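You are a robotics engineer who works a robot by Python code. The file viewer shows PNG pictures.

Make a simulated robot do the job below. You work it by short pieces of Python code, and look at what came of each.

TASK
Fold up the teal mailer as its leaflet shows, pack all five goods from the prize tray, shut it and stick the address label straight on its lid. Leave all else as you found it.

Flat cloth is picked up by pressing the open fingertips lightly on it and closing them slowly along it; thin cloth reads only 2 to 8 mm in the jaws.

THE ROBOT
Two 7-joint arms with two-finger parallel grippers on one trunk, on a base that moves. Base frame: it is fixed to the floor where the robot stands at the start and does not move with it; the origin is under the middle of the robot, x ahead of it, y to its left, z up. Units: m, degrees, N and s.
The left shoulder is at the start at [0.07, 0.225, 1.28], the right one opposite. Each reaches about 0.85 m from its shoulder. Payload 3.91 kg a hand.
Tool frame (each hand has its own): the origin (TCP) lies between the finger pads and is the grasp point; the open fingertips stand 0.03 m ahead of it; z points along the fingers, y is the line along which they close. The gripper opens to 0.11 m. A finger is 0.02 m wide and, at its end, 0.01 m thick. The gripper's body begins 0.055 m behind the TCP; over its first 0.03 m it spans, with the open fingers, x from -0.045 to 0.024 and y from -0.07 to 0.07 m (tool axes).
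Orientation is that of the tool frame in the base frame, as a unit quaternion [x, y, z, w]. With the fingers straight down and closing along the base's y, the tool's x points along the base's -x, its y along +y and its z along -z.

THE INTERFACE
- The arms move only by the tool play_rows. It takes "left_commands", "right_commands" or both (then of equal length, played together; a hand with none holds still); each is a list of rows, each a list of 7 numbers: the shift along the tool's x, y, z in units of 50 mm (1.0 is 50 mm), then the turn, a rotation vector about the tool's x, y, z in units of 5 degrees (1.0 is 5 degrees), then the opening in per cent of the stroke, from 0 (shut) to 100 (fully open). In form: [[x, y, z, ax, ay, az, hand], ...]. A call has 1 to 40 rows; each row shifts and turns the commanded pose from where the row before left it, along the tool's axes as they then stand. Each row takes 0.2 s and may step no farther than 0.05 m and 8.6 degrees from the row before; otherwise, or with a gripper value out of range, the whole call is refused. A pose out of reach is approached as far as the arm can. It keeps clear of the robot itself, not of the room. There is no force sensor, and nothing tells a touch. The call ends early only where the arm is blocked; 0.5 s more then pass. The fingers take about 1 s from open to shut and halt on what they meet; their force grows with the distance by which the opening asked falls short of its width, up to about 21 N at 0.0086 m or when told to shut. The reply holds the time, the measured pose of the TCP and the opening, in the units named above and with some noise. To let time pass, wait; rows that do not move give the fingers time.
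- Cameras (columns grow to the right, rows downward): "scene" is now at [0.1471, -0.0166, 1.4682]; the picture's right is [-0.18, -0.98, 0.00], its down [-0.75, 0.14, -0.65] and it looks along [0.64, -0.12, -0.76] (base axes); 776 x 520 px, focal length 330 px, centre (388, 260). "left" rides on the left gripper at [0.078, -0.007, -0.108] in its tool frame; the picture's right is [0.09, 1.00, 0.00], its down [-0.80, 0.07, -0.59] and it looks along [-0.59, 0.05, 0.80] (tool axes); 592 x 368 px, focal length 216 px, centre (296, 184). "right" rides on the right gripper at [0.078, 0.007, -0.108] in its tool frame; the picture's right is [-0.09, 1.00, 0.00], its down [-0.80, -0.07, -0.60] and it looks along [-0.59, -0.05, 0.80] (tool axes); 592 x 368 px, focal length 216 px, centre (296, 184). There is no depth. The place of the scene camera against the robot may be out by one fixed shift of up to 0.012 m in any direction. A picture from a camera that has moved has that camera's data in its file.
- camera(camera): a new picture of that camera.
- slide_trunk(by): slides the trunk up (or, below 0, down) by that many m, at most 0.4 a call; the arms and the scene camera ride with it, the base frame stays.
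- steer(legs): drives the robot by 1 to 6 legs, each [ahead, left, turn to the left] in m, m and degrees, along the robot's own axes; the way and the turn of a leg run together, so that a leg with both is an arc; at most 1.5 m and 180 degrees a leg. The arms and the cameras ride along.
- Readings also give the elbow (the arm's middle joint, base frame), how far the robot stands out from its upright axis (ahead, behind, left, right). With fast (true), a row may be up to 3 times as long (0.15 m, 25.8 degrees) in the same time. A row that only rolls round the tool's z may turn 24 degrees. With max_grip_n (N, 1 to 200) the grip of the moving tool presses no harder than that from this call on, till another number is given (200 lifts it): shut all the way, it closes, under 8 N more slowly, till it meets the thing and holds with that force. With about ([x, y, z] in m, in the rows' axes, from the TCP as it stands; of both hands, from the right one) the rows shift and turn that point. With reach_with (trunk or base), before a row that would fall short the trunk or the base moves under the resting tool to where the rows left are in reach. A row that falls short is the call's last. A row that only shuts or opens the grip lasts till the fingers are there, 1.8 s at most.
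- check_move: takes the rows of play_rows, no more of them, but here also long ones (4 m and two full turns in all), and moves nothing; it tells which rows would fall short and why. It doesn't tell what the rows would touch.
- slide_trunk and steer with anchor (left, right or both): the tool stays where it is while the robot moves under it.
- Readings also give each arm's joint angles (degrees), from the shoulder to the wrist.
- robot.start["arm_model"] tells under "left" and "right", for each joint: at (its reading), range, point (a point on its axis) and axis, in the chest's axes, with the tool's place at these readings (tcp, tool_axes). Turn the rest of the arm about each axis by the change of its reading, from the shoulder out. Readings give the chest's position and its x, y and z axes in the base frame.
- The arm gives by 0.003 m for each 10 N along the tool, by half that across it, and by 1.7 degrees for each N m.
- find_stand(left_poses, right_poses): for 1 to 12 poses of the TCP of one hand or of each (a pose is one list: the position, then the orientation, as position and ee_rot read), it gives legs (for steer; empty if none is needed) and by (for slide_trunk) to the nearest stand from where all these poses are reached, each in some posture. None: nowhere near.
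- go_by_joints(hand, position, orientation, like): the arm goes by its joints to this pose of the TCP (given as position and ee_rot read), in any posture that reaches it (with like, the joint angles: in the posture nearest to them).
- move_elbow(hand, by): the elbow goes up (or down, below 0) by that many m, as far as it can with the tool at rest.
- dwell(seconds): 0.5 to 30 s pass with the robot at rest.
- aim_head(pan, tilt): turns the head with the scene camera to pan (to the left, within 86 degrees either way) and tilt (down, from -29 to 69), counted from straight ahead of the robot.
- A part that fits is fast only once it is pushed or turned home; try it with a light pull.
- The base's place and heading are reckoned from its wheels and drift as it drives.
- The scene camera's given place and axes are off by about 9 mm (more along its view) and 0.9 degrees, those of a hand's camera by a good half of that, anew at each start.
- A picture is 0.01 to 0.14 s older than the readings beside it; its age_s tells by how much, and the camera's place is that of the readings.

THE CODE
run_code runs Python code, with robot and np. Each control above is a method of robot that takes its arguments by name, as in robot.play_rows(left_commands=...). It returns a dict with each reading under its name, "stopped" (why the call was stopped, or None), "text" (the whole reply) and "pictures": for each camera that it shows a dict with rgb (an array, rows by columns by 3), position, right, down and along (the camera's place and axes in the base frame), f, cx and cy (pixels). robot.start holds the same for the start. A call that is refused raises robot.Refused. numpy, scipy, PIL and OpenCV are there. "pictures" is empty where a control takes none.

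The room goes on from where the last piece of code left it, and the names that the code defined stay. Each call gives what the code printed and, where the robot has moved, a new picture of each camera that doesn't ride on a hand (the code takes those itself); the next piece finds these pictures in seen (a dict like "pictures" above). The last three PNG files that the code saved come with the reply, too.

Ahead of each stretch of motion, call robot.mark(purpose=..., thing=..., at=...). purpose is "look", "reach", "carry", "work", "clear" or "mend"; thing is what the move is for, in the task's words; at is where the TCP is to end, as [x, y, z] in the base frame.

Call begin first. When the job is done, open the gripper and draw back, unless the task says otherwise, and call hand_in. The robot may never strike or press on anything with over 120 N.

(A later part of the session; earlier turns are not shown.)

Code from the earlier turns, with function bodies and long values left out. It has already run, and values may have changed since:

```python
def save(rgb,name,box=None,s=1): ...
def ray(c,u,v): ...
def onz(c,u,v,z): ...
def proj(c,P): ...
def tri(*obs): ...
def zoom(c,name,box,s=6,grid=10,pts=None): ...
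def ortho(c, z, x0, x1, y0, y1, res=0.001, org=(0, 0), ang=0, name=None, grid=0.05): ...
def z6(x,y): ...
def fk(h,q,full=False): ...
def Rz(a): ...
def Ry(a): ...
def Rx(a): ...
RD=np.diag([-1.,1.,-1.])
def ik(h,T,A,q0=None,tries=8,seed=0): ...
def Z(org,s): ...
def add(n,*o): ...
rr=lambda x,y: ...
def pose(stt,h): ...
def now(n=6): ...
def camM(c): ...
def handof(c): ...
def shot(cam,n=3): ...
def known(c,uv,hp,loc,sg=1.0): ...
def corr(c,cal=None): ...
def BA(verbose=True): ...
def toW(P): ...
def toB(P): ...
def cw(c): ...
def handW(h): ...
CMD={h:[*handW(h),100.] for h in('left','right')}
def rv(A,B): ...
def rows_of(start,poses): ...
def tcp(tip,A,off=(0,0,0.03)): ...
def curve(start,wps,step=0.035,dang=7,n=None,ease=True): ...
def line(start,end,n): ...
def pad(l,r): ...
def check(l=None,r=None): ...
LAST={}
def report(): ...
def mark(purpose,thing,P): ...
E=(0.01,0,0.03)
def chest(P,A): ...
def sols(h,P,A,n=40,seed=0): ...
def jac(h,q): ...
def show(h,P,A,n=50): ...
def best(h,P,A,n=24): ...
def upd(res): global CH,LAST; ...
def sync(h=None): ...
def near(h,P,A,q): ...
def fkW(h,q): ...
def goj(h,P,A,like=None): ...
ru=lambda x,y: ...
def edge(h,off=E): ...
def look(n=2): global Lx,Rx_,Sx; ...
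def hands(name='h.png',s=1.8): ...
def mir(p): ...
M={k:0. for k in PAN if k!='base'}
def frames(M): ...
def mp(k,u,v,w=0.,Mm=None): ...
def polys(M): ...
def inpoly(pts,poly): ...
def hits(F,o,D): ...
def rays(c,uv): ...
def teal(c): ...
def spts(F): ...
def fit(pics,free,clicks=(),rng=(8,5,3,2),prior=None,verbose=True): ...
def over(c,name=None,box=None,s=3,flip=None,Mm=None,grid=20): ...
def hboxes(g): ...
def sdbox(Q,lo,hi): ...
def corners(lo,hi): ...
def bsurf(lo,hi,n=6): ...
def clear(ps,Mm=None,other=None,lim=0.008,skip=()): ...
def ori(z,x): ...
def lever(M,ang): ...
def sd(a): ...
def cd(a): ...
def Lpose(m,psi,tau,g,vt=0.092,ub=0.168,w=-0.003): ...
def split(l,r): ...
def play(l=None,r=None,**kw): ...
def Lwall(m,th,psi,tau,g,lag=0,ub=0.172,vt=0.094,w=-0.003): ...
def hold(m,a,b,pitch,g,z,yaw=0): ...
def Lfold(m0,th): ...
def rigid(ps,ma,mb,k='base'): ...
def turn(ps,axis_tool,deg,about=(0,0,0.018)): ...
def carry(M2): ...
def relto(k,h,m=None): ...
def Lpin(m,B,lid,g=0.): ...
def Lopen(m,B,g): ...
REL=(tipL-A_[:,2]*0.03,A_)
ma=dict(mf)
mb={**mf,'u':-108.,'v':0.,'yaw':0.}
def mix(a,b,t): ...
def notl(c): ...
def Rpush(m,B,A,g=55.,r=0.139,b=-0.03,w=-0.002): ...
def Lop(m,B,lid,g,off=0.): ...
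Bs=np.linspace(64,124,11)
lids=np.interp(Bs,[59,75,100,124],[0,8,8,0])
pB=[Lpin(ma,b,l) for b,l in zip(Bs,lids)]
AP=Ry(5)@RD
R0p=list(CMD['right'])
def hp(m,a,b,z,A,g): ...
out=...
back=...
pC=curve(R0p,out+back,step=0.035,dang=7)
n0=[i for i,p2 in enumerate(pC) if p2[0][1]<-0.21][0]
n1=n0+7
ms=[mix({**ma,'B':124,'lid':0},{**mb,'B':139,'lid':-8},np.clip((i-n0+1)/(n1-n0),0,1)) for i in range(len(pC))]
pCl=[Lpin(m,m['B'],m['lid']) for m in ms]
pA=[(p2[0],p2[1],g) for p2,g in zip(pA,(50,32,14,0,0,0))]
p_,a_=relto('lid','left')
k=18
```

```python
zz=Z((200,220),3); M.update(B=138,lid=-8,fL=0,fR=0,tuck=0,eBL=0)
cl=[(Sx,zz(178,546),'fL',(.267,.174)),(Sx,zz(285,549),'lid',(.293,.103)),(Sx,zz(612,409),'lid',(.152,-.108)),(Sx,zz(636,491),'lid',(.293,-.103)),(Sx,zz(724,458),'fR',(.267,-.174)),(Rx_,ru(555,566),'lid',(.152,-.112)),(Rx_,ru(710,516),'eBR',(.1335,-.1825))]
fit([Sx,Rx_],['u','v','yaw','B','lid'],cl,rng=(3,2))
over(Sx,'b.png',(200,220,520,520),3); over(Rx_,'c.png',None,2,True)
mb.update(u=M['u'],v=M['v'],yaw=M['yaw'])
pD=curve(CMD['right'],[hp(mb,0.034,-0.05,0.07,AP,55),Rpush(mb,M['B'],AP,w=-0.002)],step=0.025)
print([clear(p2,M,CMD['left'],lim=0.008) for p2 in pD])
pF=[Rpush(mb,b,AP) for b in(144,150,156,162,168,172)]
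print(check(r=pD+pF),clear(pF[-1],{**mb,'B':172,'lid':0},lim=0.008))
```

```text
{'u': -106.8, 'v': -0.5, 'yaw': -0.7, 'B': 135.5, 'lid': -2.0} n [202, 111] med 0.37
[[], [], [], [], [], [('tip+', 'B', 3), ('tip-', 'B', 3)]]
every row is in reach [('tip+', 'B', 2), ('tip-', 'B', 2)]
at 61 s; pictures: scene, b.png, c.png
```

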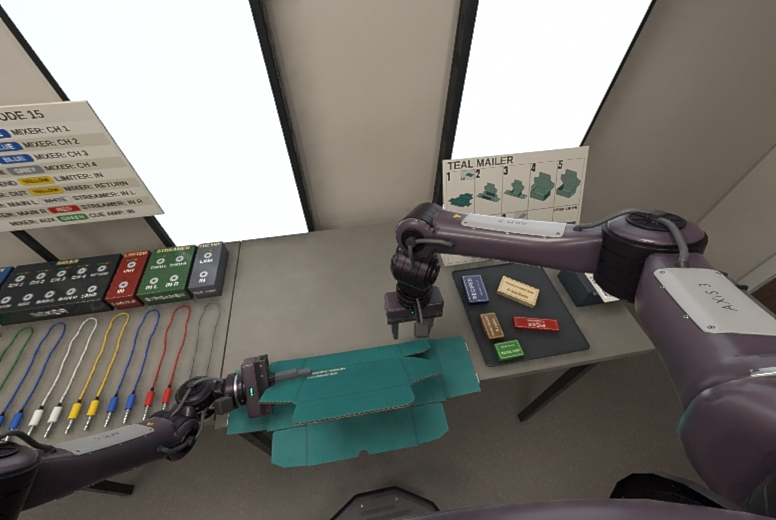

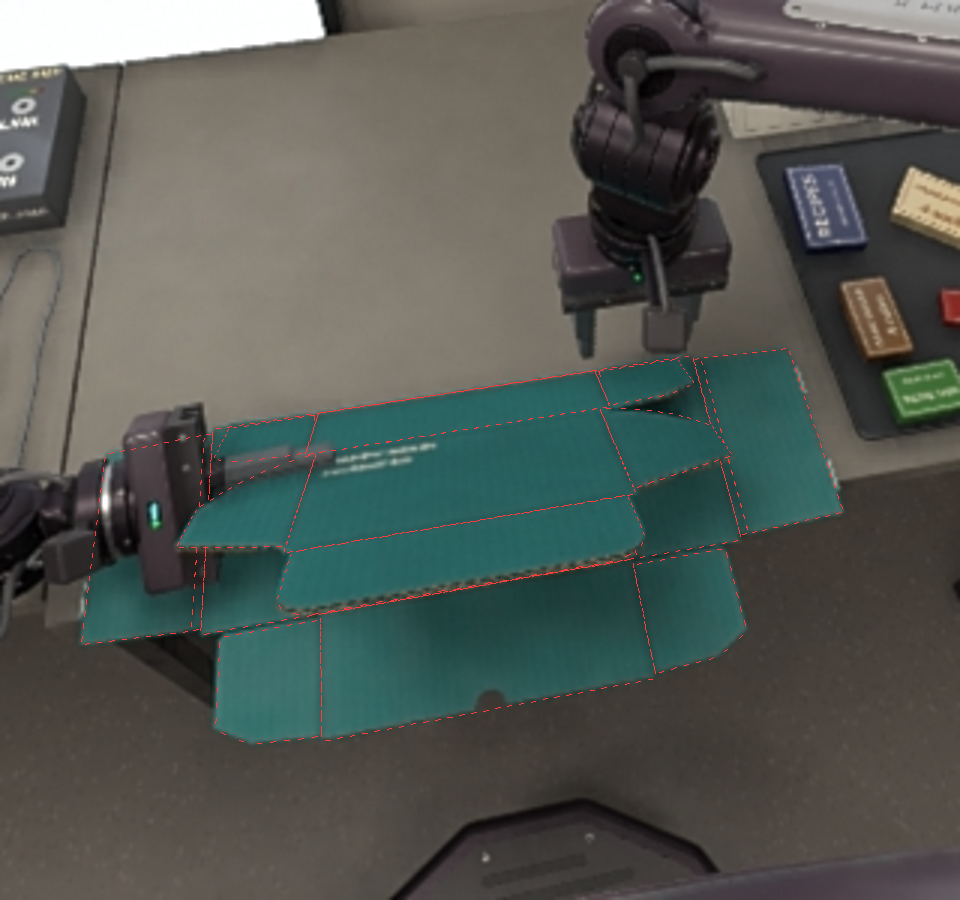

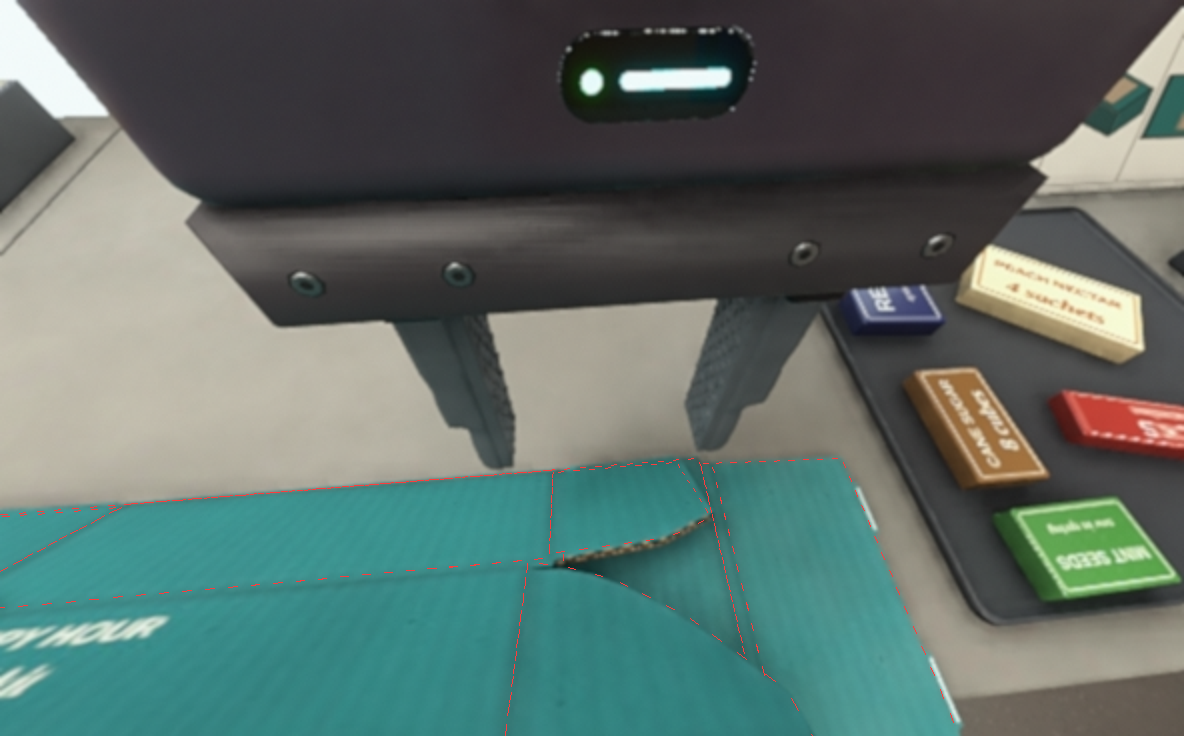

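```python
def Rp(B): return Rpush(mb,B,AP,r=0.142,b=-0.02)
pD=curve(CMD['right'],[hp(mb,0.032,-0.045,0.07,AP,55),Rp(136)],step=0.025)
Lin2=list(CMD['left'])
def tsh(ps,d,g=None): return (ps[0]+ps[1]@np.array(d,float),ps[1],ps[2] if g is None else float(g))
lo=[tsh(Lin2,(0,0.0,0),20),tsh(Lin2,(0,0.001,0),20),tsh(Lin2,(0,0.002,-0.008),20),tsh(Lin2,(0,0.002,-0.035),20),tsh(Lin2,(0,0.001,-0.07),20),tsh(Lin2,(0,0,-0.097),20),tsh(Lin2,(0,0,-0.105),20)]
ro=[Rp(136),Rp(138),Rp(140),Rp(140),Rp(141),Rp(143),Rp(148)]
pF=[Rp(b) for b in(155,162,167,171,172)]
print(check(l=[Lin2]*len(pD)+lo,r=pD+ro+pF))
mark('work','teal mailer back wall',pF[-1][0])
play(l=[Lin2]*len(pD)+lo,r=pD+ro+pF); print(LAST['t'],edge('right'))
look(); M.update(B=171,lid=0); fit([Sx],['u','v','yaw'],rng=(6,4,3,2))
over(Lx,'a.png',None,2); over(Sx,'b.png',(200,220,520,520),3); over(Rx_,'c.png',None,2,True)
```

```text
every row is in reach
STOPPED t: 66.0
left_position: [0.8018, 0.6257, 0.9241]
left_ee_rot: [-0.214, 0.71, -0.57, -0.355]
left_opening: 0.0216
left_joint angles: [33.5, 42.1, -101.6, 44.0, 50.4, 76.4, -144.8]
left_elbow: [0.6605, 0.8729, 1.2198]
right_position: [0.7516, 0.386, 0.9165]
right_ee_rot: [0.179, 0.983, 0.011, -0.041]
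right_opening: 0.0599
right_joint angles: [64.9, 8.6, -99.3, 65.2, -69.8, -12.9, 146.6]
right_elbow: [0.5664, 0.202, 1.2903]
left joints allow a turn about the tool's z of: [50.0, -360.0]
right joints allow a turn about the tool's z of: [50.0, -350.0]
trunk travel left (down, up): [-0.916, 0.024]
robot x, y, heading: [0.3353, 0.5481, -20.2]
stands out: [0.546, 0.265, 0.483, 0.321]
chest position: [0.3408, 0.552, 1.4195]
chest axes: [[0.9396, -0.3422, -0.0046], [0.3422, 0.9396, -0.0018], [0.005, 0.0001, 1.0]]
head pan, tilt: [-10.2, 49.5]
stopped in row 19 (right hand): the arm was blocked; the commanded pose is now the measured one
left TCP [-0.1093  0.2214  0.0761] err mm [ 2.7 -0.3 -0.4] deg [-0.2 -0.1  0.2] open 0.0216 q [33.5, 42.1, -101.6, 44.0, 50.4, 76.4, -144.8]
right TCP [-0.075  -0.0188  0.0685] err mm [10.5  1.7 26.2] deg [ 0.4 -0.3 -0.2] open 0.0599 q [64.9, 8.6, -99.3, 65.2, -69.8, -12.9, 146.6]
66.0 [-0.0874 -0.0186  0.0394]
{'u': -115.3, 'v': 1.2, 'yaw': -0.8} n [163] med 0.28
at 66 s; pictures: scene, a.png, b.png, c.png
```

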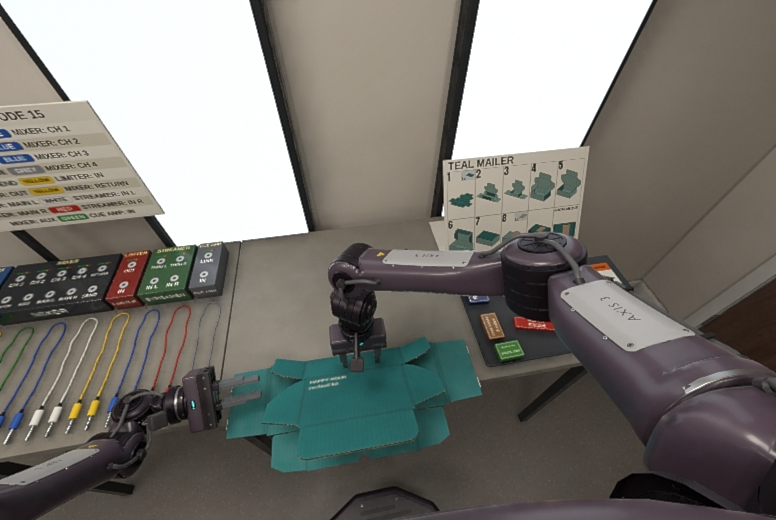

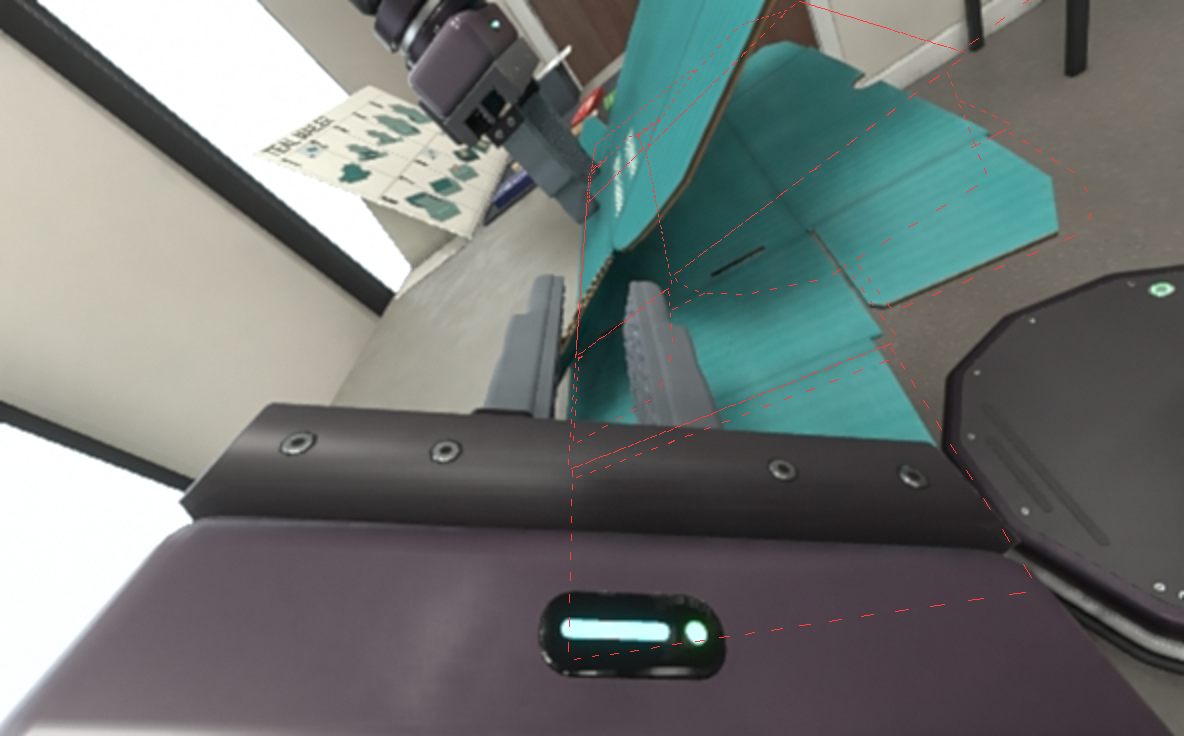

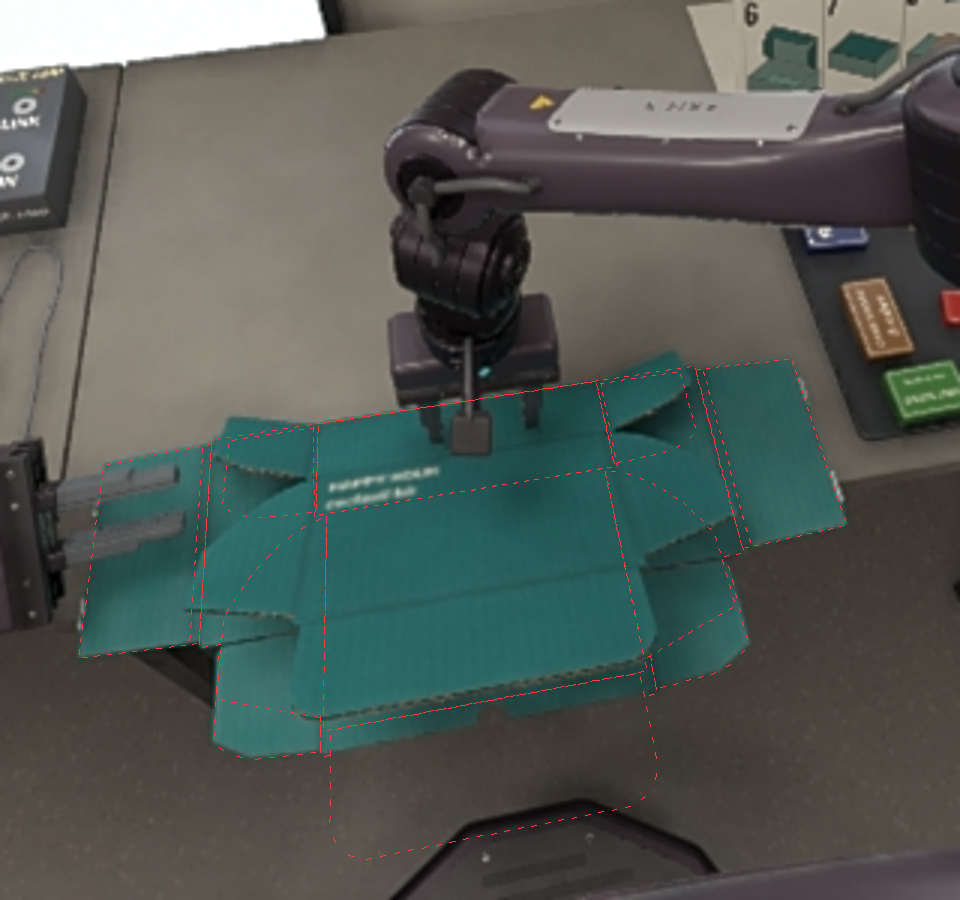

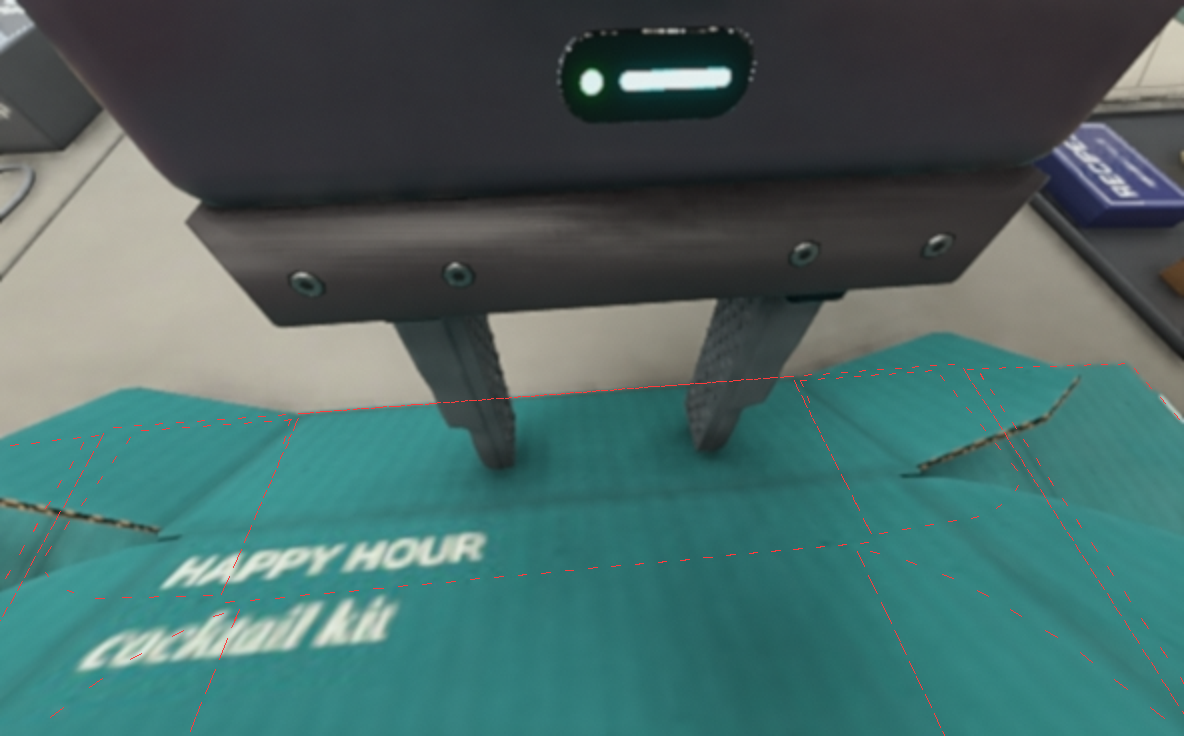

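```python
sync(); M.update(B=143,lid=0,eBL=-20,eBR=-20)
cl=[(Sx,zz(185,609),'fL',(.267,.174)),(Sx,zz(736,517),'fR',(.267,-.174)),(Rx_,ru(920,470),'lid',(.152,-.112)),(Rx_,ru(160,533),'lid',(.152,.112)),(Rx_,ru(1080,377),'eBR',(.1335,-.1825)),(Rx_,ru(945,332),'eBR',(.078,-.1825)),(Rx_,ru(133,387),'eBL',(.078,.1825)),(Lx,(614/2,252/2),'lid',(.152,.112))]
fit([Sx,Rx_,Lx],['u','v','yaw','B','lid','eBL','eBR'],cl,rng=(3,2))
over(Lx,'a.png',None,2); over(Sx,'b.png',(200,220,520,520),3); over(Rx_,'c.png',None,2,True)
print(clear(CMD['right'],M))
```

```text
{'u': -115.3, 'v': 0.6, 'yaw': -0.8, 'B': 142.3, 'lid': 1.6, 'eBL': -15.5, 'eBR': -15.3} n [197, 71, 65] med 0.42
[('tip+', 'B', 2), ('tip-', 'B', 2)]
at 66 s; pictures: a.png, b.png, c.png
```

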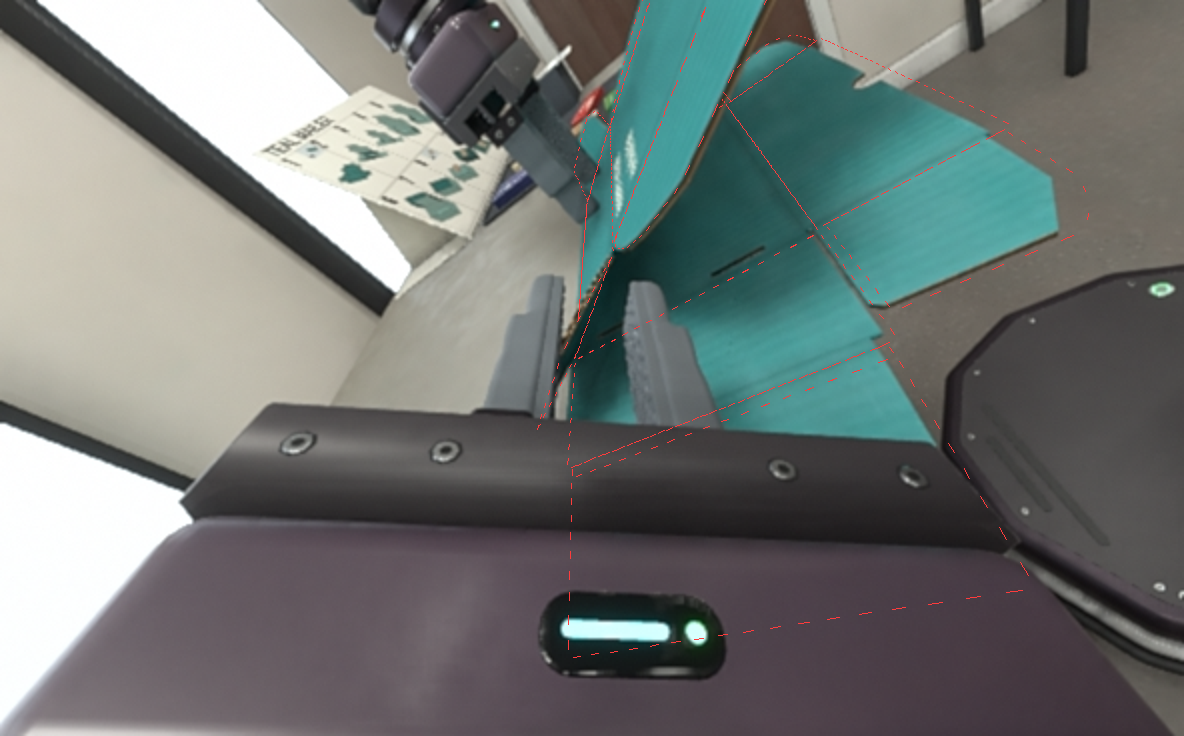

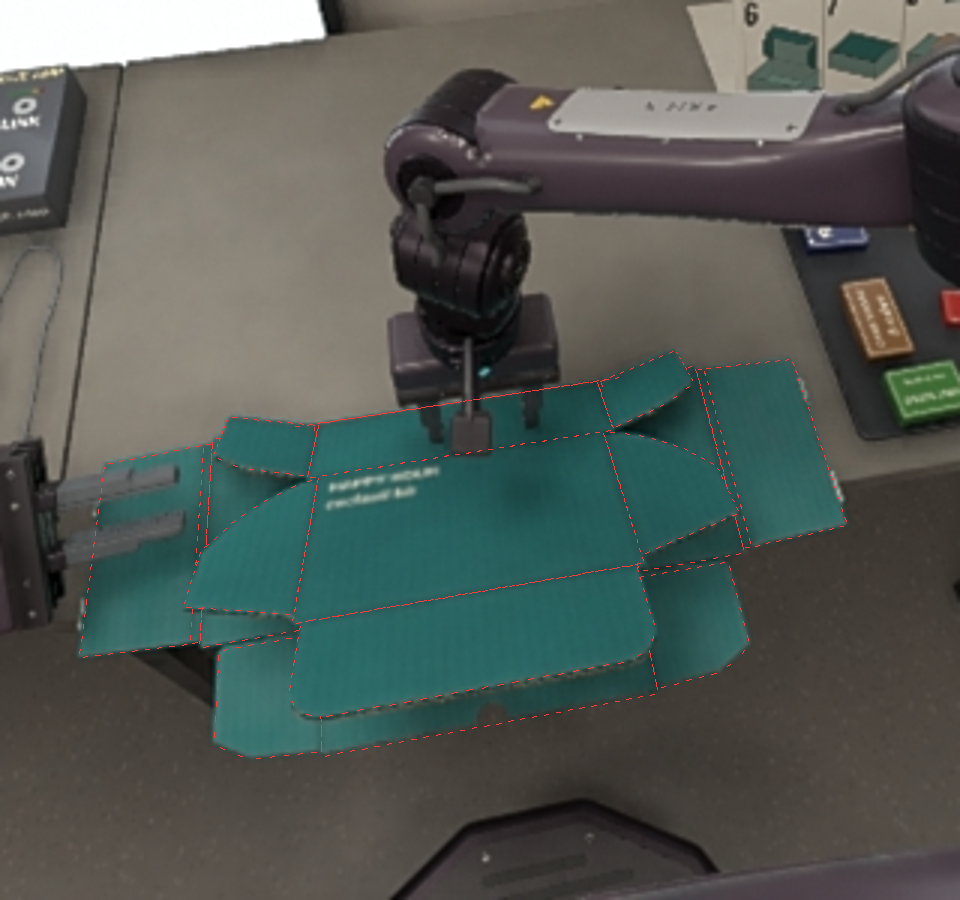

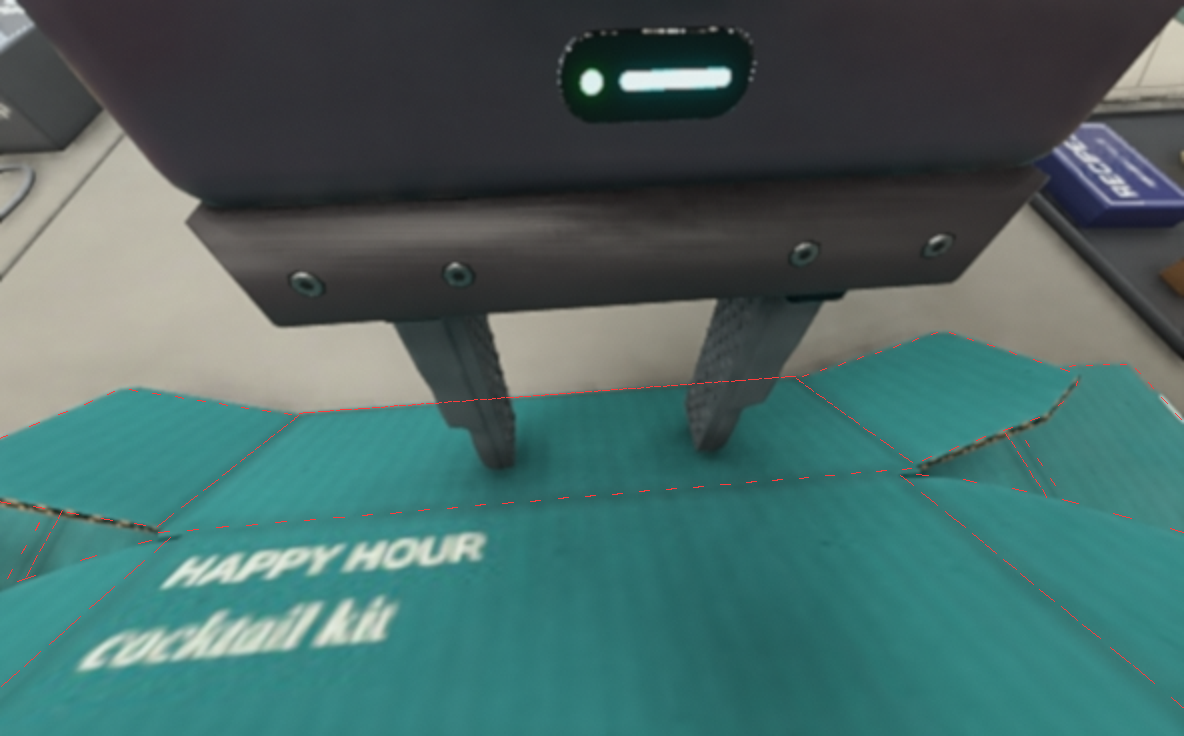

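```python
mb={**M,'z':2.0,'eBL':0,'eBR':0,'lid':0}
r0=frames(M)['B']; q=r0[0].T@(CMD['right'][0]+CMD['right'][1]@np.array(E)-r0[1]); print('contact on wall',q.round(4))
def Rq(B): return Rpush(mb,B,AP,r=q[0],b=q[1],w=q[2])
# left target: pinch with wall 138, hand rolled as for lid 131
Lt=Lpin(mb,138,-7); Lt=(Lt[0]+[0,0,0.0005],Lt[1],20.)
mm={**M,'B':138,'lid':1.5}
Lent=(Lt[0]+Lt[1]@[0,0.002,0],Lt[1],22.)
li=[line(CMD['left'],tsh(Lent,(0,0,-0.08)),1)[0]]+[tsh(Lent,(0,0,-d)) for d in(0.055,0.03,0.01,0.0)]+[(Lt[0],Lt[1],0.)]*3
print([clear(p2,mm,lim=0.003) for p2 in li[:5]])
ri=[Rq(140),Rq(138)]+[Rq(138)]*6
mark('work','teal mailer back wall',Lt[0])
robot.dwell(seconds=3)
play(l=li,r=ri); print(LAST['t'])
look(); M.update(mm); fit([Sx],['u','v','yaw'],rng=(4,3,2))
over(Lx,'a.png',None,2); over(Sx,'b.png',(200,220,520,520),3)
```

```text
contact on wall [ 0.135  -0.0188 -0.001 ]
[[], [], [], [], []]
left TCP [-0.1086  0.1176  0.0662] err mm [-1.6 -0.6 -0.8] deg [-0.3 -0.2 -0.1] open 0.0027 q [41.1, 35.2, -117.3, 51.0, 51.0, 60.0, -147.1]
right TCP [-0.071  -0.0195  0.0711] err mm [ 1.  -0.9 -0.8] deg [ 0.1 -0.3 -0.3] open 0.0605 q [65.2, 8.2, -99.1, 64.7, -70.2, -12.8, 146.6]
70.9
{'u': -115.7, 'v': 1.2, 'yaw': -1.0} n [181] med 0.39
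at 71 s; pictures: scene, a.png, b.png
```

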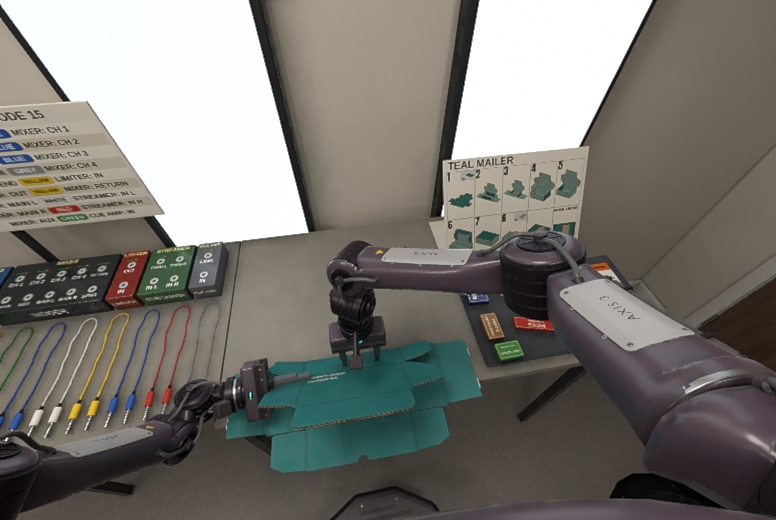

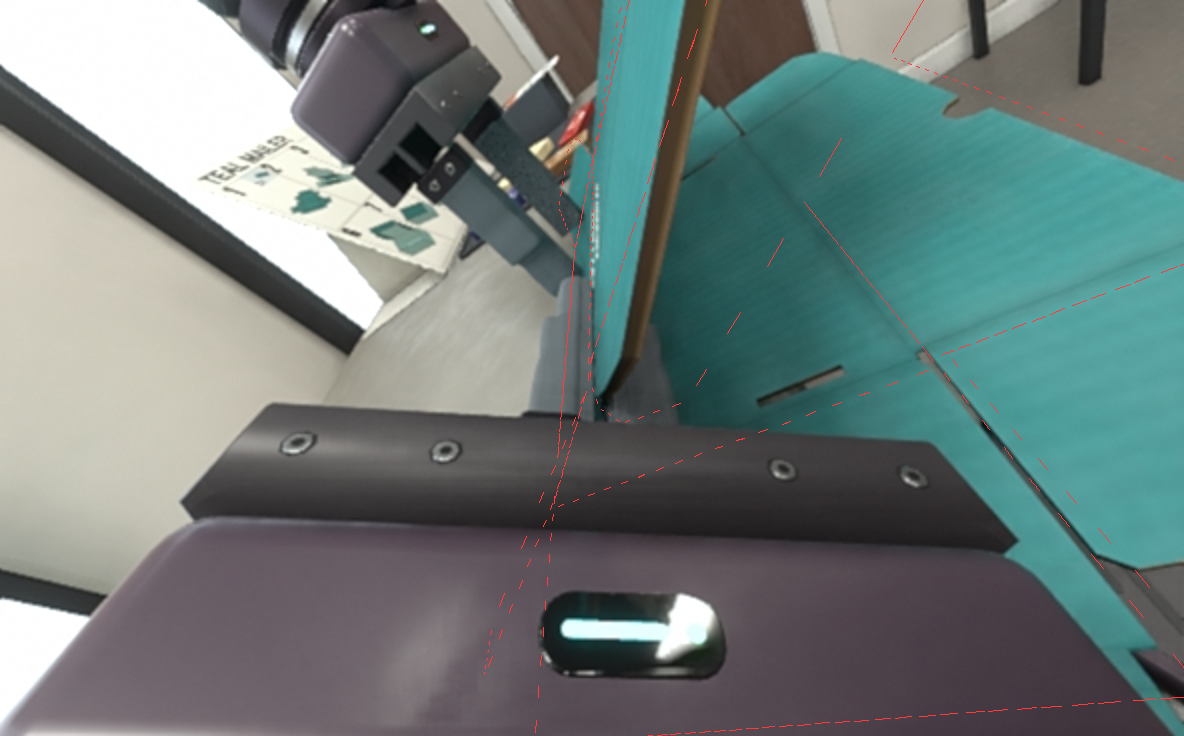

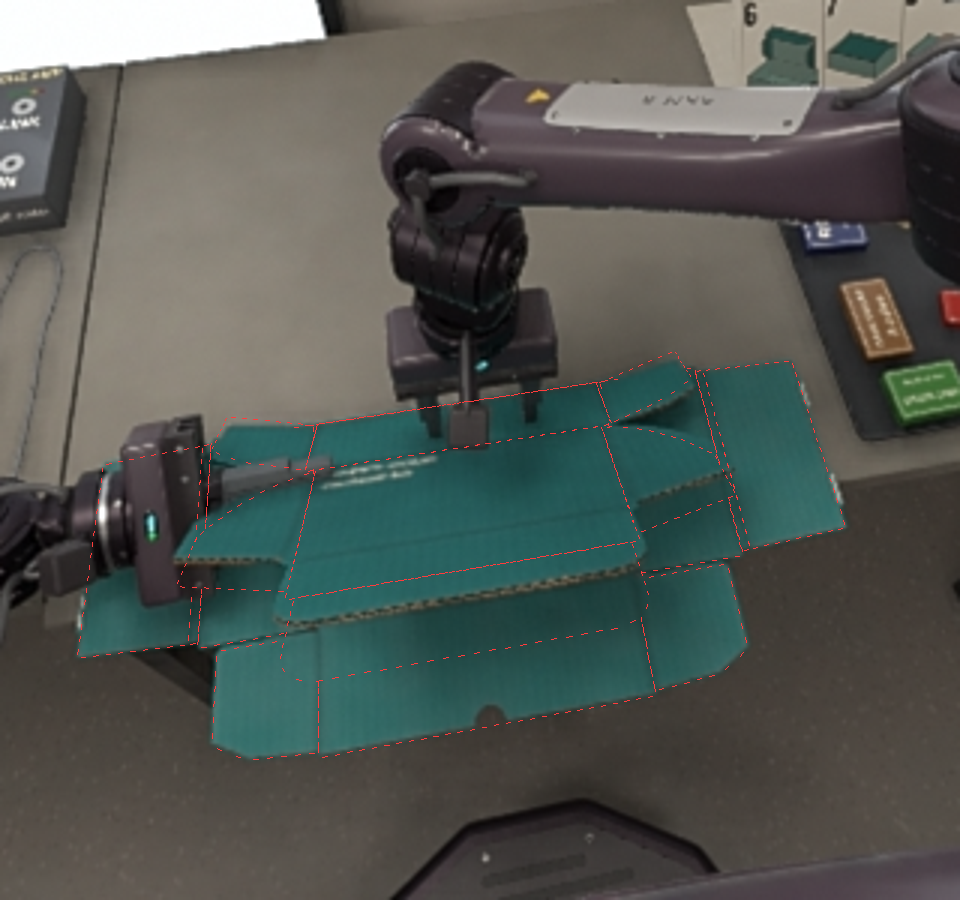

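```python
mb.update(u=M['u'],v=M['v'],yaw=M['yaw'])
mc={**mb,'u':-106.,'v':0.,'yaw':0.}
AF=Rz(50)@Ry(-52)@RD   # pusher for the front wall
print(AF[:,2])
pr=curve(CMD['right'],[hp(mb,0.045,-0.05,0.075,AP,50),hp(mb,0.05,-0.20,0.11,Rz(5)@Ry(0)@RD,35),hp(mb,0.0,-0.30,0.12,Rz(15)@Ry(-15)@RD,15),hp(mb,-0.13,-0.28,0.09,Rz(35)@Ry(-38)@RD,0),hp(mb,-0.20,-0.16,0.04,Rz(48)@Ry(-50)@RD,0)],step=0.04)
n0=[i for i,p2 in enumerate(pr) if p2[0][1]<-0.245][0]; print(len(pr),n0)
seq=[(134,-5),(128,-2),(121,1),(113,4),(105,6),(97,7),(90,6),(84,4),(79,2),(75,0),(72,0)]
ms=[{**mb,'B':138,'lid':-7}]*(n0+1)+[{**mix(mb,mc,min(1,i/5)),'B':b,'lid':l} for i,(b,l) in enumerate(seq)]
pl=[Lpin(m,m['B'],m['lid']) for m in ms]
pl,pr=pad(pl,pr)
for i,(m,a,b) in enumerate(zip(ms+[ms[-1]]*20,pl,pr)):
    c=clear(b,m,a,lim=0.015)
    if c: print(i,c)
print(check(l=pl,r=pr))
```

```text
[ 0.50652355  0.60365126 -0.61566148]
20 7
0 [('tip+', 'B', 10), ('tip-', 'B', 11)]
every row is in reach
at 71 s; pictures: scene
```

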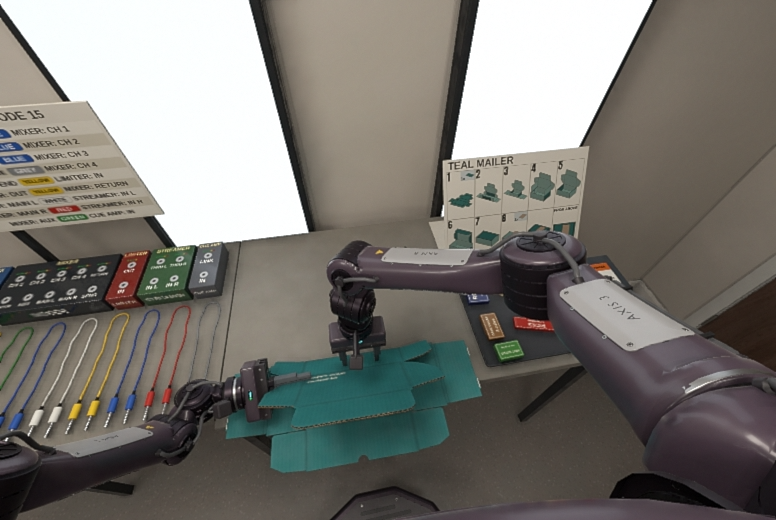

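```python
mark('reach','teal mailer front wall',pr[-1][0])
e_=pl[-1]
play(l=pl[:19]+[e_]+[(e_[0],e_[1],45.)]*2,r=pr); print(LAST['t'])
look(); M.update(mc); M.update(B=68,lid=0); fit([Sx,Rx_],['u','v','yaw','B','lid','eBR'],rng=(14,10,6,4,3,2))
over(Lx,'a.png',None,2); over(Sx,'b.png',(200,220,520,520),3); over(Rx_,'c.png',None,2,True)
```

```text
left TCP [-0.0046  0.1165  0.0914] err mm [-2.7 -1.2 -0.2] deg [-0.2 -0.1 -0.1] open 0.0491 q [46.0, 22.1, -99.9, 26.6, 14.2, 82.1, -105.5]
right TCP [-0.3305 -0.1683  0.065 ] err mm [-0.9 -0.8 -2. ] deg [0.2 0.2 0.1] open 0.0 q [26.3, 65.6, -125.4, 113.2, 45.1, -5.8, 33.2]
76.8
{'u': -103.0, 'v': -1.1, 'yaw': -0.2, 'B': 73.9, 'lid': -1.5, 'eBR': -1.6} n [229, 144] med 0.37
at 77 s; pictures: scene, a.png, b.png, c.png
```

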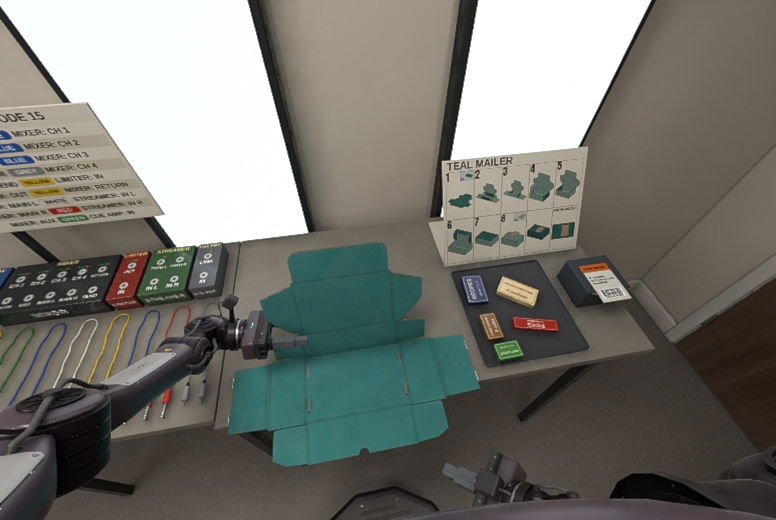

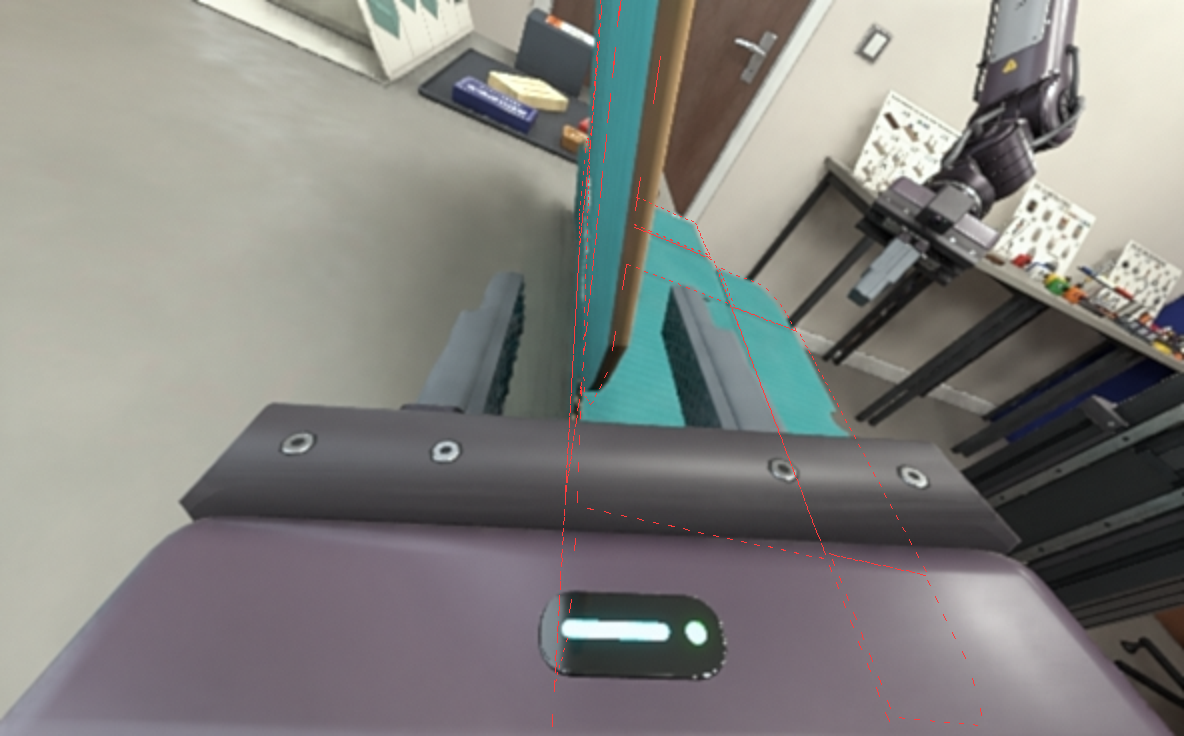

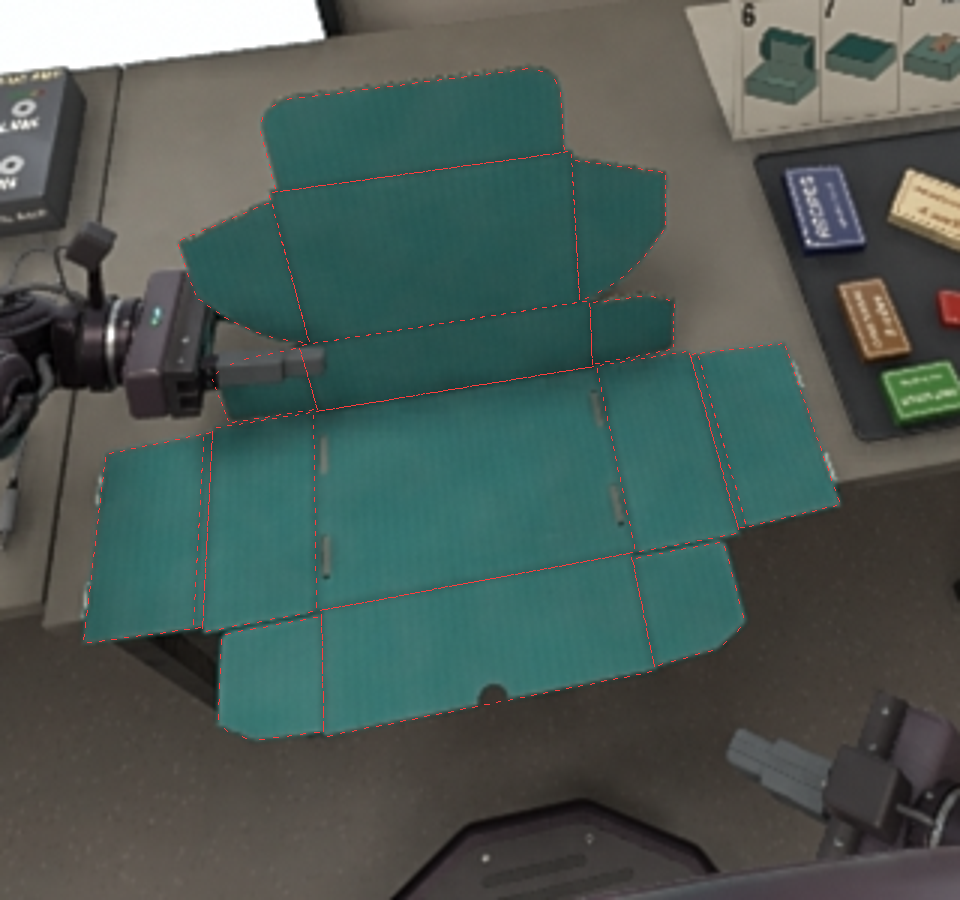

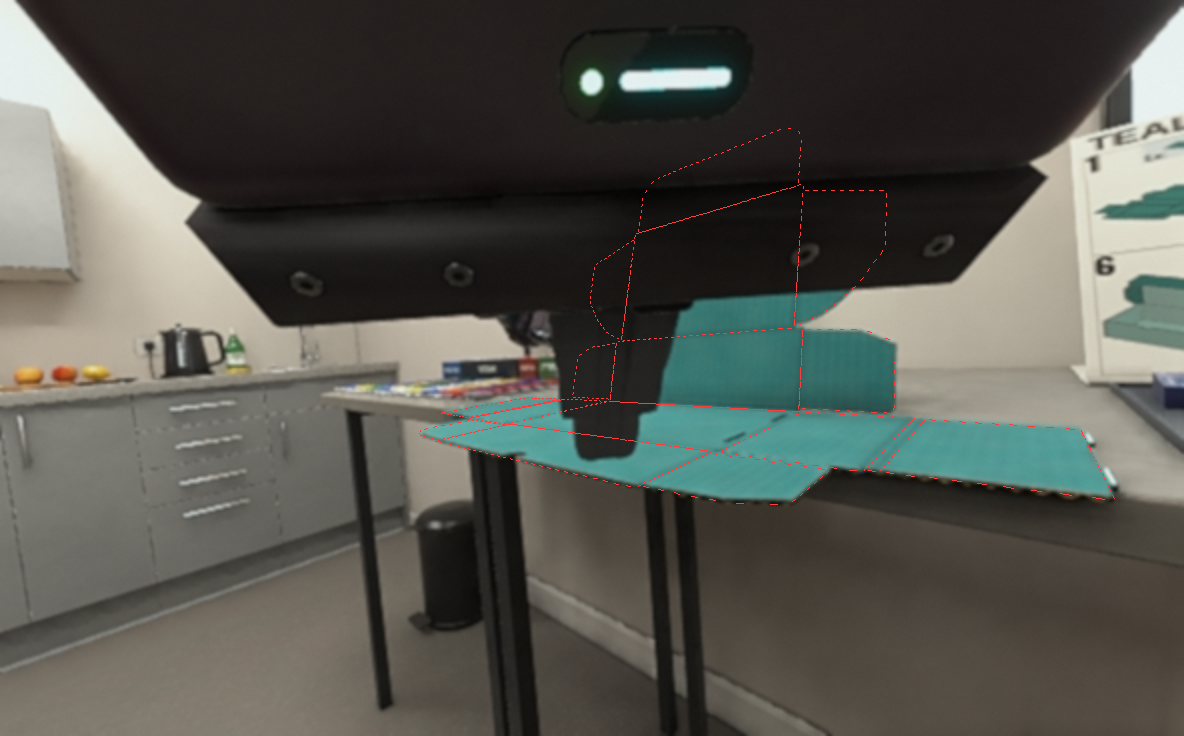

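```python
M.update(eBL=0,eBR=0,lid=-1,fL=0,fR=0,tuck=0)
def tp(m,a,b,z,A,g,off=(0,0,0.03)):
    p_=mp('base',a,b,0,m); p_[2]=z; return (tcp(p_,A,off),A,float(g))
L0p=list(CMD['left'])
HA=RD.copy()
Lhold=tp(M,0.022,0.035,-0.0045,HA,80)
wl=[tsh(L0p,(0,0,-0.045)),tsh(L0p,(0,0,-0.10)),
    tp(M,0.03,0.235,0.11,ori((0.15,-0.7,-0.7),(1,0,0)),60),
    tp(M,0.0,0.21,0.11,ori((0.1,-0.25,-1),(0.5,1,0)),70),
    tp(M,0.005,0.12,0.08,ori((0.05,-0.1,-1),(-0.75,0.65,0)),80),
    tp(M,0.022,0.04,0.025,HA,80),Lhold]
pl=curve(L0p,wl,step=0.04,dang=8.2); print(len(pl))
for i,p2 in enumerate(pl):
    c=clear(p2,M,lim=0.008)
    if c: print(i,c)
def lowest(ps,mm,k,names=('tip+','tip-')):
    """how far the fingertips stand out toward the inner side of panel k"""
    R_,t_=frames(mm)[k]; hb=hboxes(ps[2]); Q=np.vstack([corners(*hb[n]) for n in names])@ps[1].T+ps[0]; Q=(Q-t_)@R_; return Q[np.argmax(Q[:,2])]
def touch(mm,k,uv,A,g,gap=0.0015,names=('tip+','tip-')):
    """pose whose leading fingertip corner touches the outer face of panel k at uv"""
    ps=(np.zeros(3),A,g); q=lowest(ps,mm,k,names); R_,t_=frames(mm)[k]
    return (R_@(np.array([uv[0],uv[1],-gap])-q),A,float(g))
AF=Rz(42)@Ry(-55)@RD
def Fp(th,m=None):
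    mm={**(m or M),'F':th}; R_,t_=frames(mm)['F']
    c=R_@np.array([-0.075-0.064,-0.025,0])+t_; n=R_[:,2]
    ps=(c-AF@[0,0,0.03],AF,0.); q=lowest(ps,mm,'F'); return (ps[0]+n*(-0.0015-q[2]),AF,0.)
for th in(-12,0,20,45,70,90,110,130,148):
    p2=Fp(th); print(th,p2[0].round(3),lowest(p2,{**M,'F':th},'F').round(3),clear(p2,{**M,'F':max(th,0)},Lhold,lim=0.006),clear(Lhold,{**M,'F':th},lim=0.008,skip=['base']) if th>100 else '')
```

```text
43
41 [('tip+', 'base', 3), ('tip-', 'base', 3), ('tip+', 'table', 4), ('tip-', 'table', 4)]
42 [('tip+', 'base', -4), ('tip-', 'base', -5), ('tip+', 'table', -5), ('tip-', 'table', -5)]
-12 [-0.254 -0.042 -0.019] [-0.15  -0.026 -0.002] [('fin+', 'F', 4), ('fin-', 'F', -2), ('body', 'F', 2), ('body', 'eFR', -4)] 
0 [-0.26  -0.042 -0.003] [-0.148 -0.033 -0.002] [('tip+', 'F', 2), ('tip-', 'F', 2), ('fin+', 'F', -1), ('fin-', 'F', -7)] 
20 [-0.263 -0.042  0.022] [-0.148 -0.041 -0.001] [('tip+', 'F', 4), ('tip-', 'F', 2), ('fin+', 'F', 4), ('fin-', 'F', -2)] 
45 [-0.252 -0.042  0.054] [-0.137 -0.029 -0.002] [('tip-', 'F', 2), ('fin-', 'F', 0)] 
70 [-0.232 -0.042  0.074] [-0.143 -0.029 -0.001] [('tip-', 'F', 3)] 
90 [-0.209 -0.042  0.083] [-0.147 -0.029 -0.002] [('tip-', 'F', 3)] 
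110 [-0.183 -0.042  0.082] [-0.15  -0.029 -0.001] [('tip-', 'F', 2)] [('tip+', 'table', -6), ('tip-', 'table', -6)]
130 [-0.162 -0.042  0.074] [-0.134 -0.036 -0.001] [('tip-', 'F', 2)] [('tip+', 'table', -6), ('tip-', 'table', -6)]
148 [-0.147 -0.042  0.061] [-0.137 -0.036 -0.001] [('tip+', 'F', 6), ('tip-', 'F', 2)] [('tip+', 'table', -6), ('tip-', 'table', -6)]
at 77 s; pictures: none, as the robot has not moved
```

```python
def Fp(th,m=None,r=0.057,b=-0.028):
    mm={**(m or M),'F':th}; R_,t_=frames(mm)['F']
    c=R_@np.array([-0.075-r,b,0])+t_; n=R_[:,2]
    ps=(c-AF@[0,0,0.03],AF,0.); q=lowest(ps,mm,'F'); return (ps[0]+n*(-0.0015-q[2]),AF,0.)
pre=tp(M,-0.160,-0.04,-0.030,AF,0)
print(clear(pre,M,lim=0.01))
pr=curve(CMD['right'],[tp(M,-0.195,-0.075,-0.02,AF,0),pre],step=0.03); print([clear(p2,M,lim=0.008) for p2 in pr])
ths=list(np.arange(4,141,9.0))+[145,148]
pF=[Fp(t,r=float(np.interp(t,[0,40,150],[0.068,0.058,0.058]))) for t in ths]
for t,p2 in list(zip(ths,pF))[::2]: print(t,lowest(p2,{**M,'F':t},'F').round(3),clear(p2,{**M,'F':t},Lhold,lim=0.001))
print(check(l=pl))
print(check(r=pr+pF))
print(check(l=pl[1::2]+[pl[-1]]*10,r=[pr[-1]]*22+pF[1::2]))
```

```text
[]
[[], [], [], [], [], [], []]
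4.0 [-0.146 -0.044 -0.002] [('fin-', 'F', -4)]
22.0 [-0.148 -0.044 -0.001] [('fin-', 'F', -2)]
40.0 [-0.148 -0.044 -0.002] [('fin-', 'F', -1)]
58.0 [-0.134 -0.032 -0.001] []
76.0 [-0.138 -0.032 -0.002] []
94.0 [-0.142 -0.032 -0.001] []
112.0 [-0.145 -0.032 -0.002] []
130.0 [-0.128 -0.039 -0.002] []
145 [-0.13  -0.039 -0.001] []
left hand would fall short: row 5 (row 5: the arm is stretched; short by 0.009 m and 0.0 degrees; another posture of the arm reaches the last pose; with reach_with the robot looks for a place from which the rows are in reach)
every row is in reach
every row is in reach
at 77 s; pictures: scene
```

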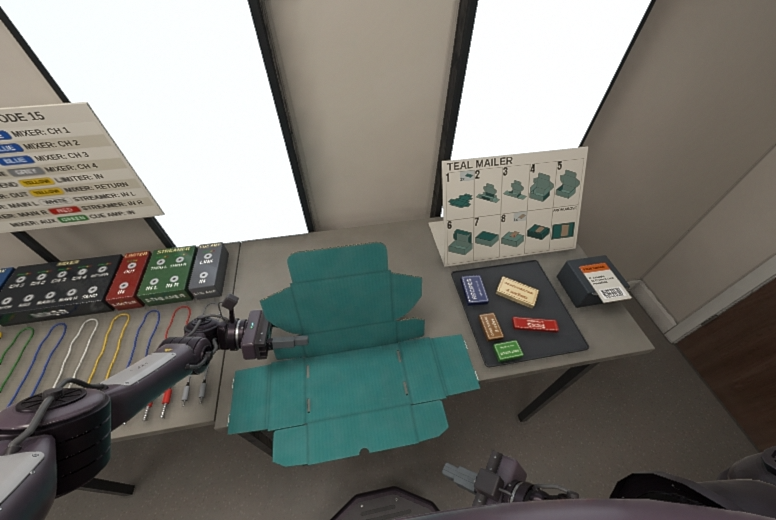

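```python
def wturn(ps,Rw,about=(0,0,0.03)):
    c=ps[0]+ps[1]@np.array(about); A=Rw@ps[1]; return (c-A@np.array(about),A,ps[2])
w1=wturn(tsh(L0p,(0,0,-0.04)),Rz(5)); w2=wturn(tsh(L0p,(0,0.004,-0.092)),Rz(12)@Rx(-8))
wl=[w1,w2,tp(M,0.035,0.225,0.11,ori((0.22,-0.72,-0.65),(1,0,0.2)),60),
    tp(M,0.0,0.21,0.11,ori((0.1,-0.25,-1),(0.5,1,0)),70),
    tp(M,0.005,0.12,0.08,ori((0.05,-0.1,-1),(-0.75,0.65,0)),80),
    tp(M,0.022,0.04,0.025,HA,80),Lhold]
pl=curve(L0p,wl,step=0.04,dang=8.2,n=40); print(len(pl))
for i,p2 in enumerate(pl):
    c=clear(p2,M,lim=0.006)
    if c: print(i,c)
print(check(l=pl))
```

```text
40
38 [('tip+', 'base', 3), ('tip-', 'base', 3), ('tip+', 'table', 4), ('tip-', 'table', 4)]
39 [('tip+', 'base', -4), ('tip-', 'base', -5), ('tip+', 'table', -5), ('tip-', 'table', -5)]
every row is in reach
at 77 s; pictures: scene
```

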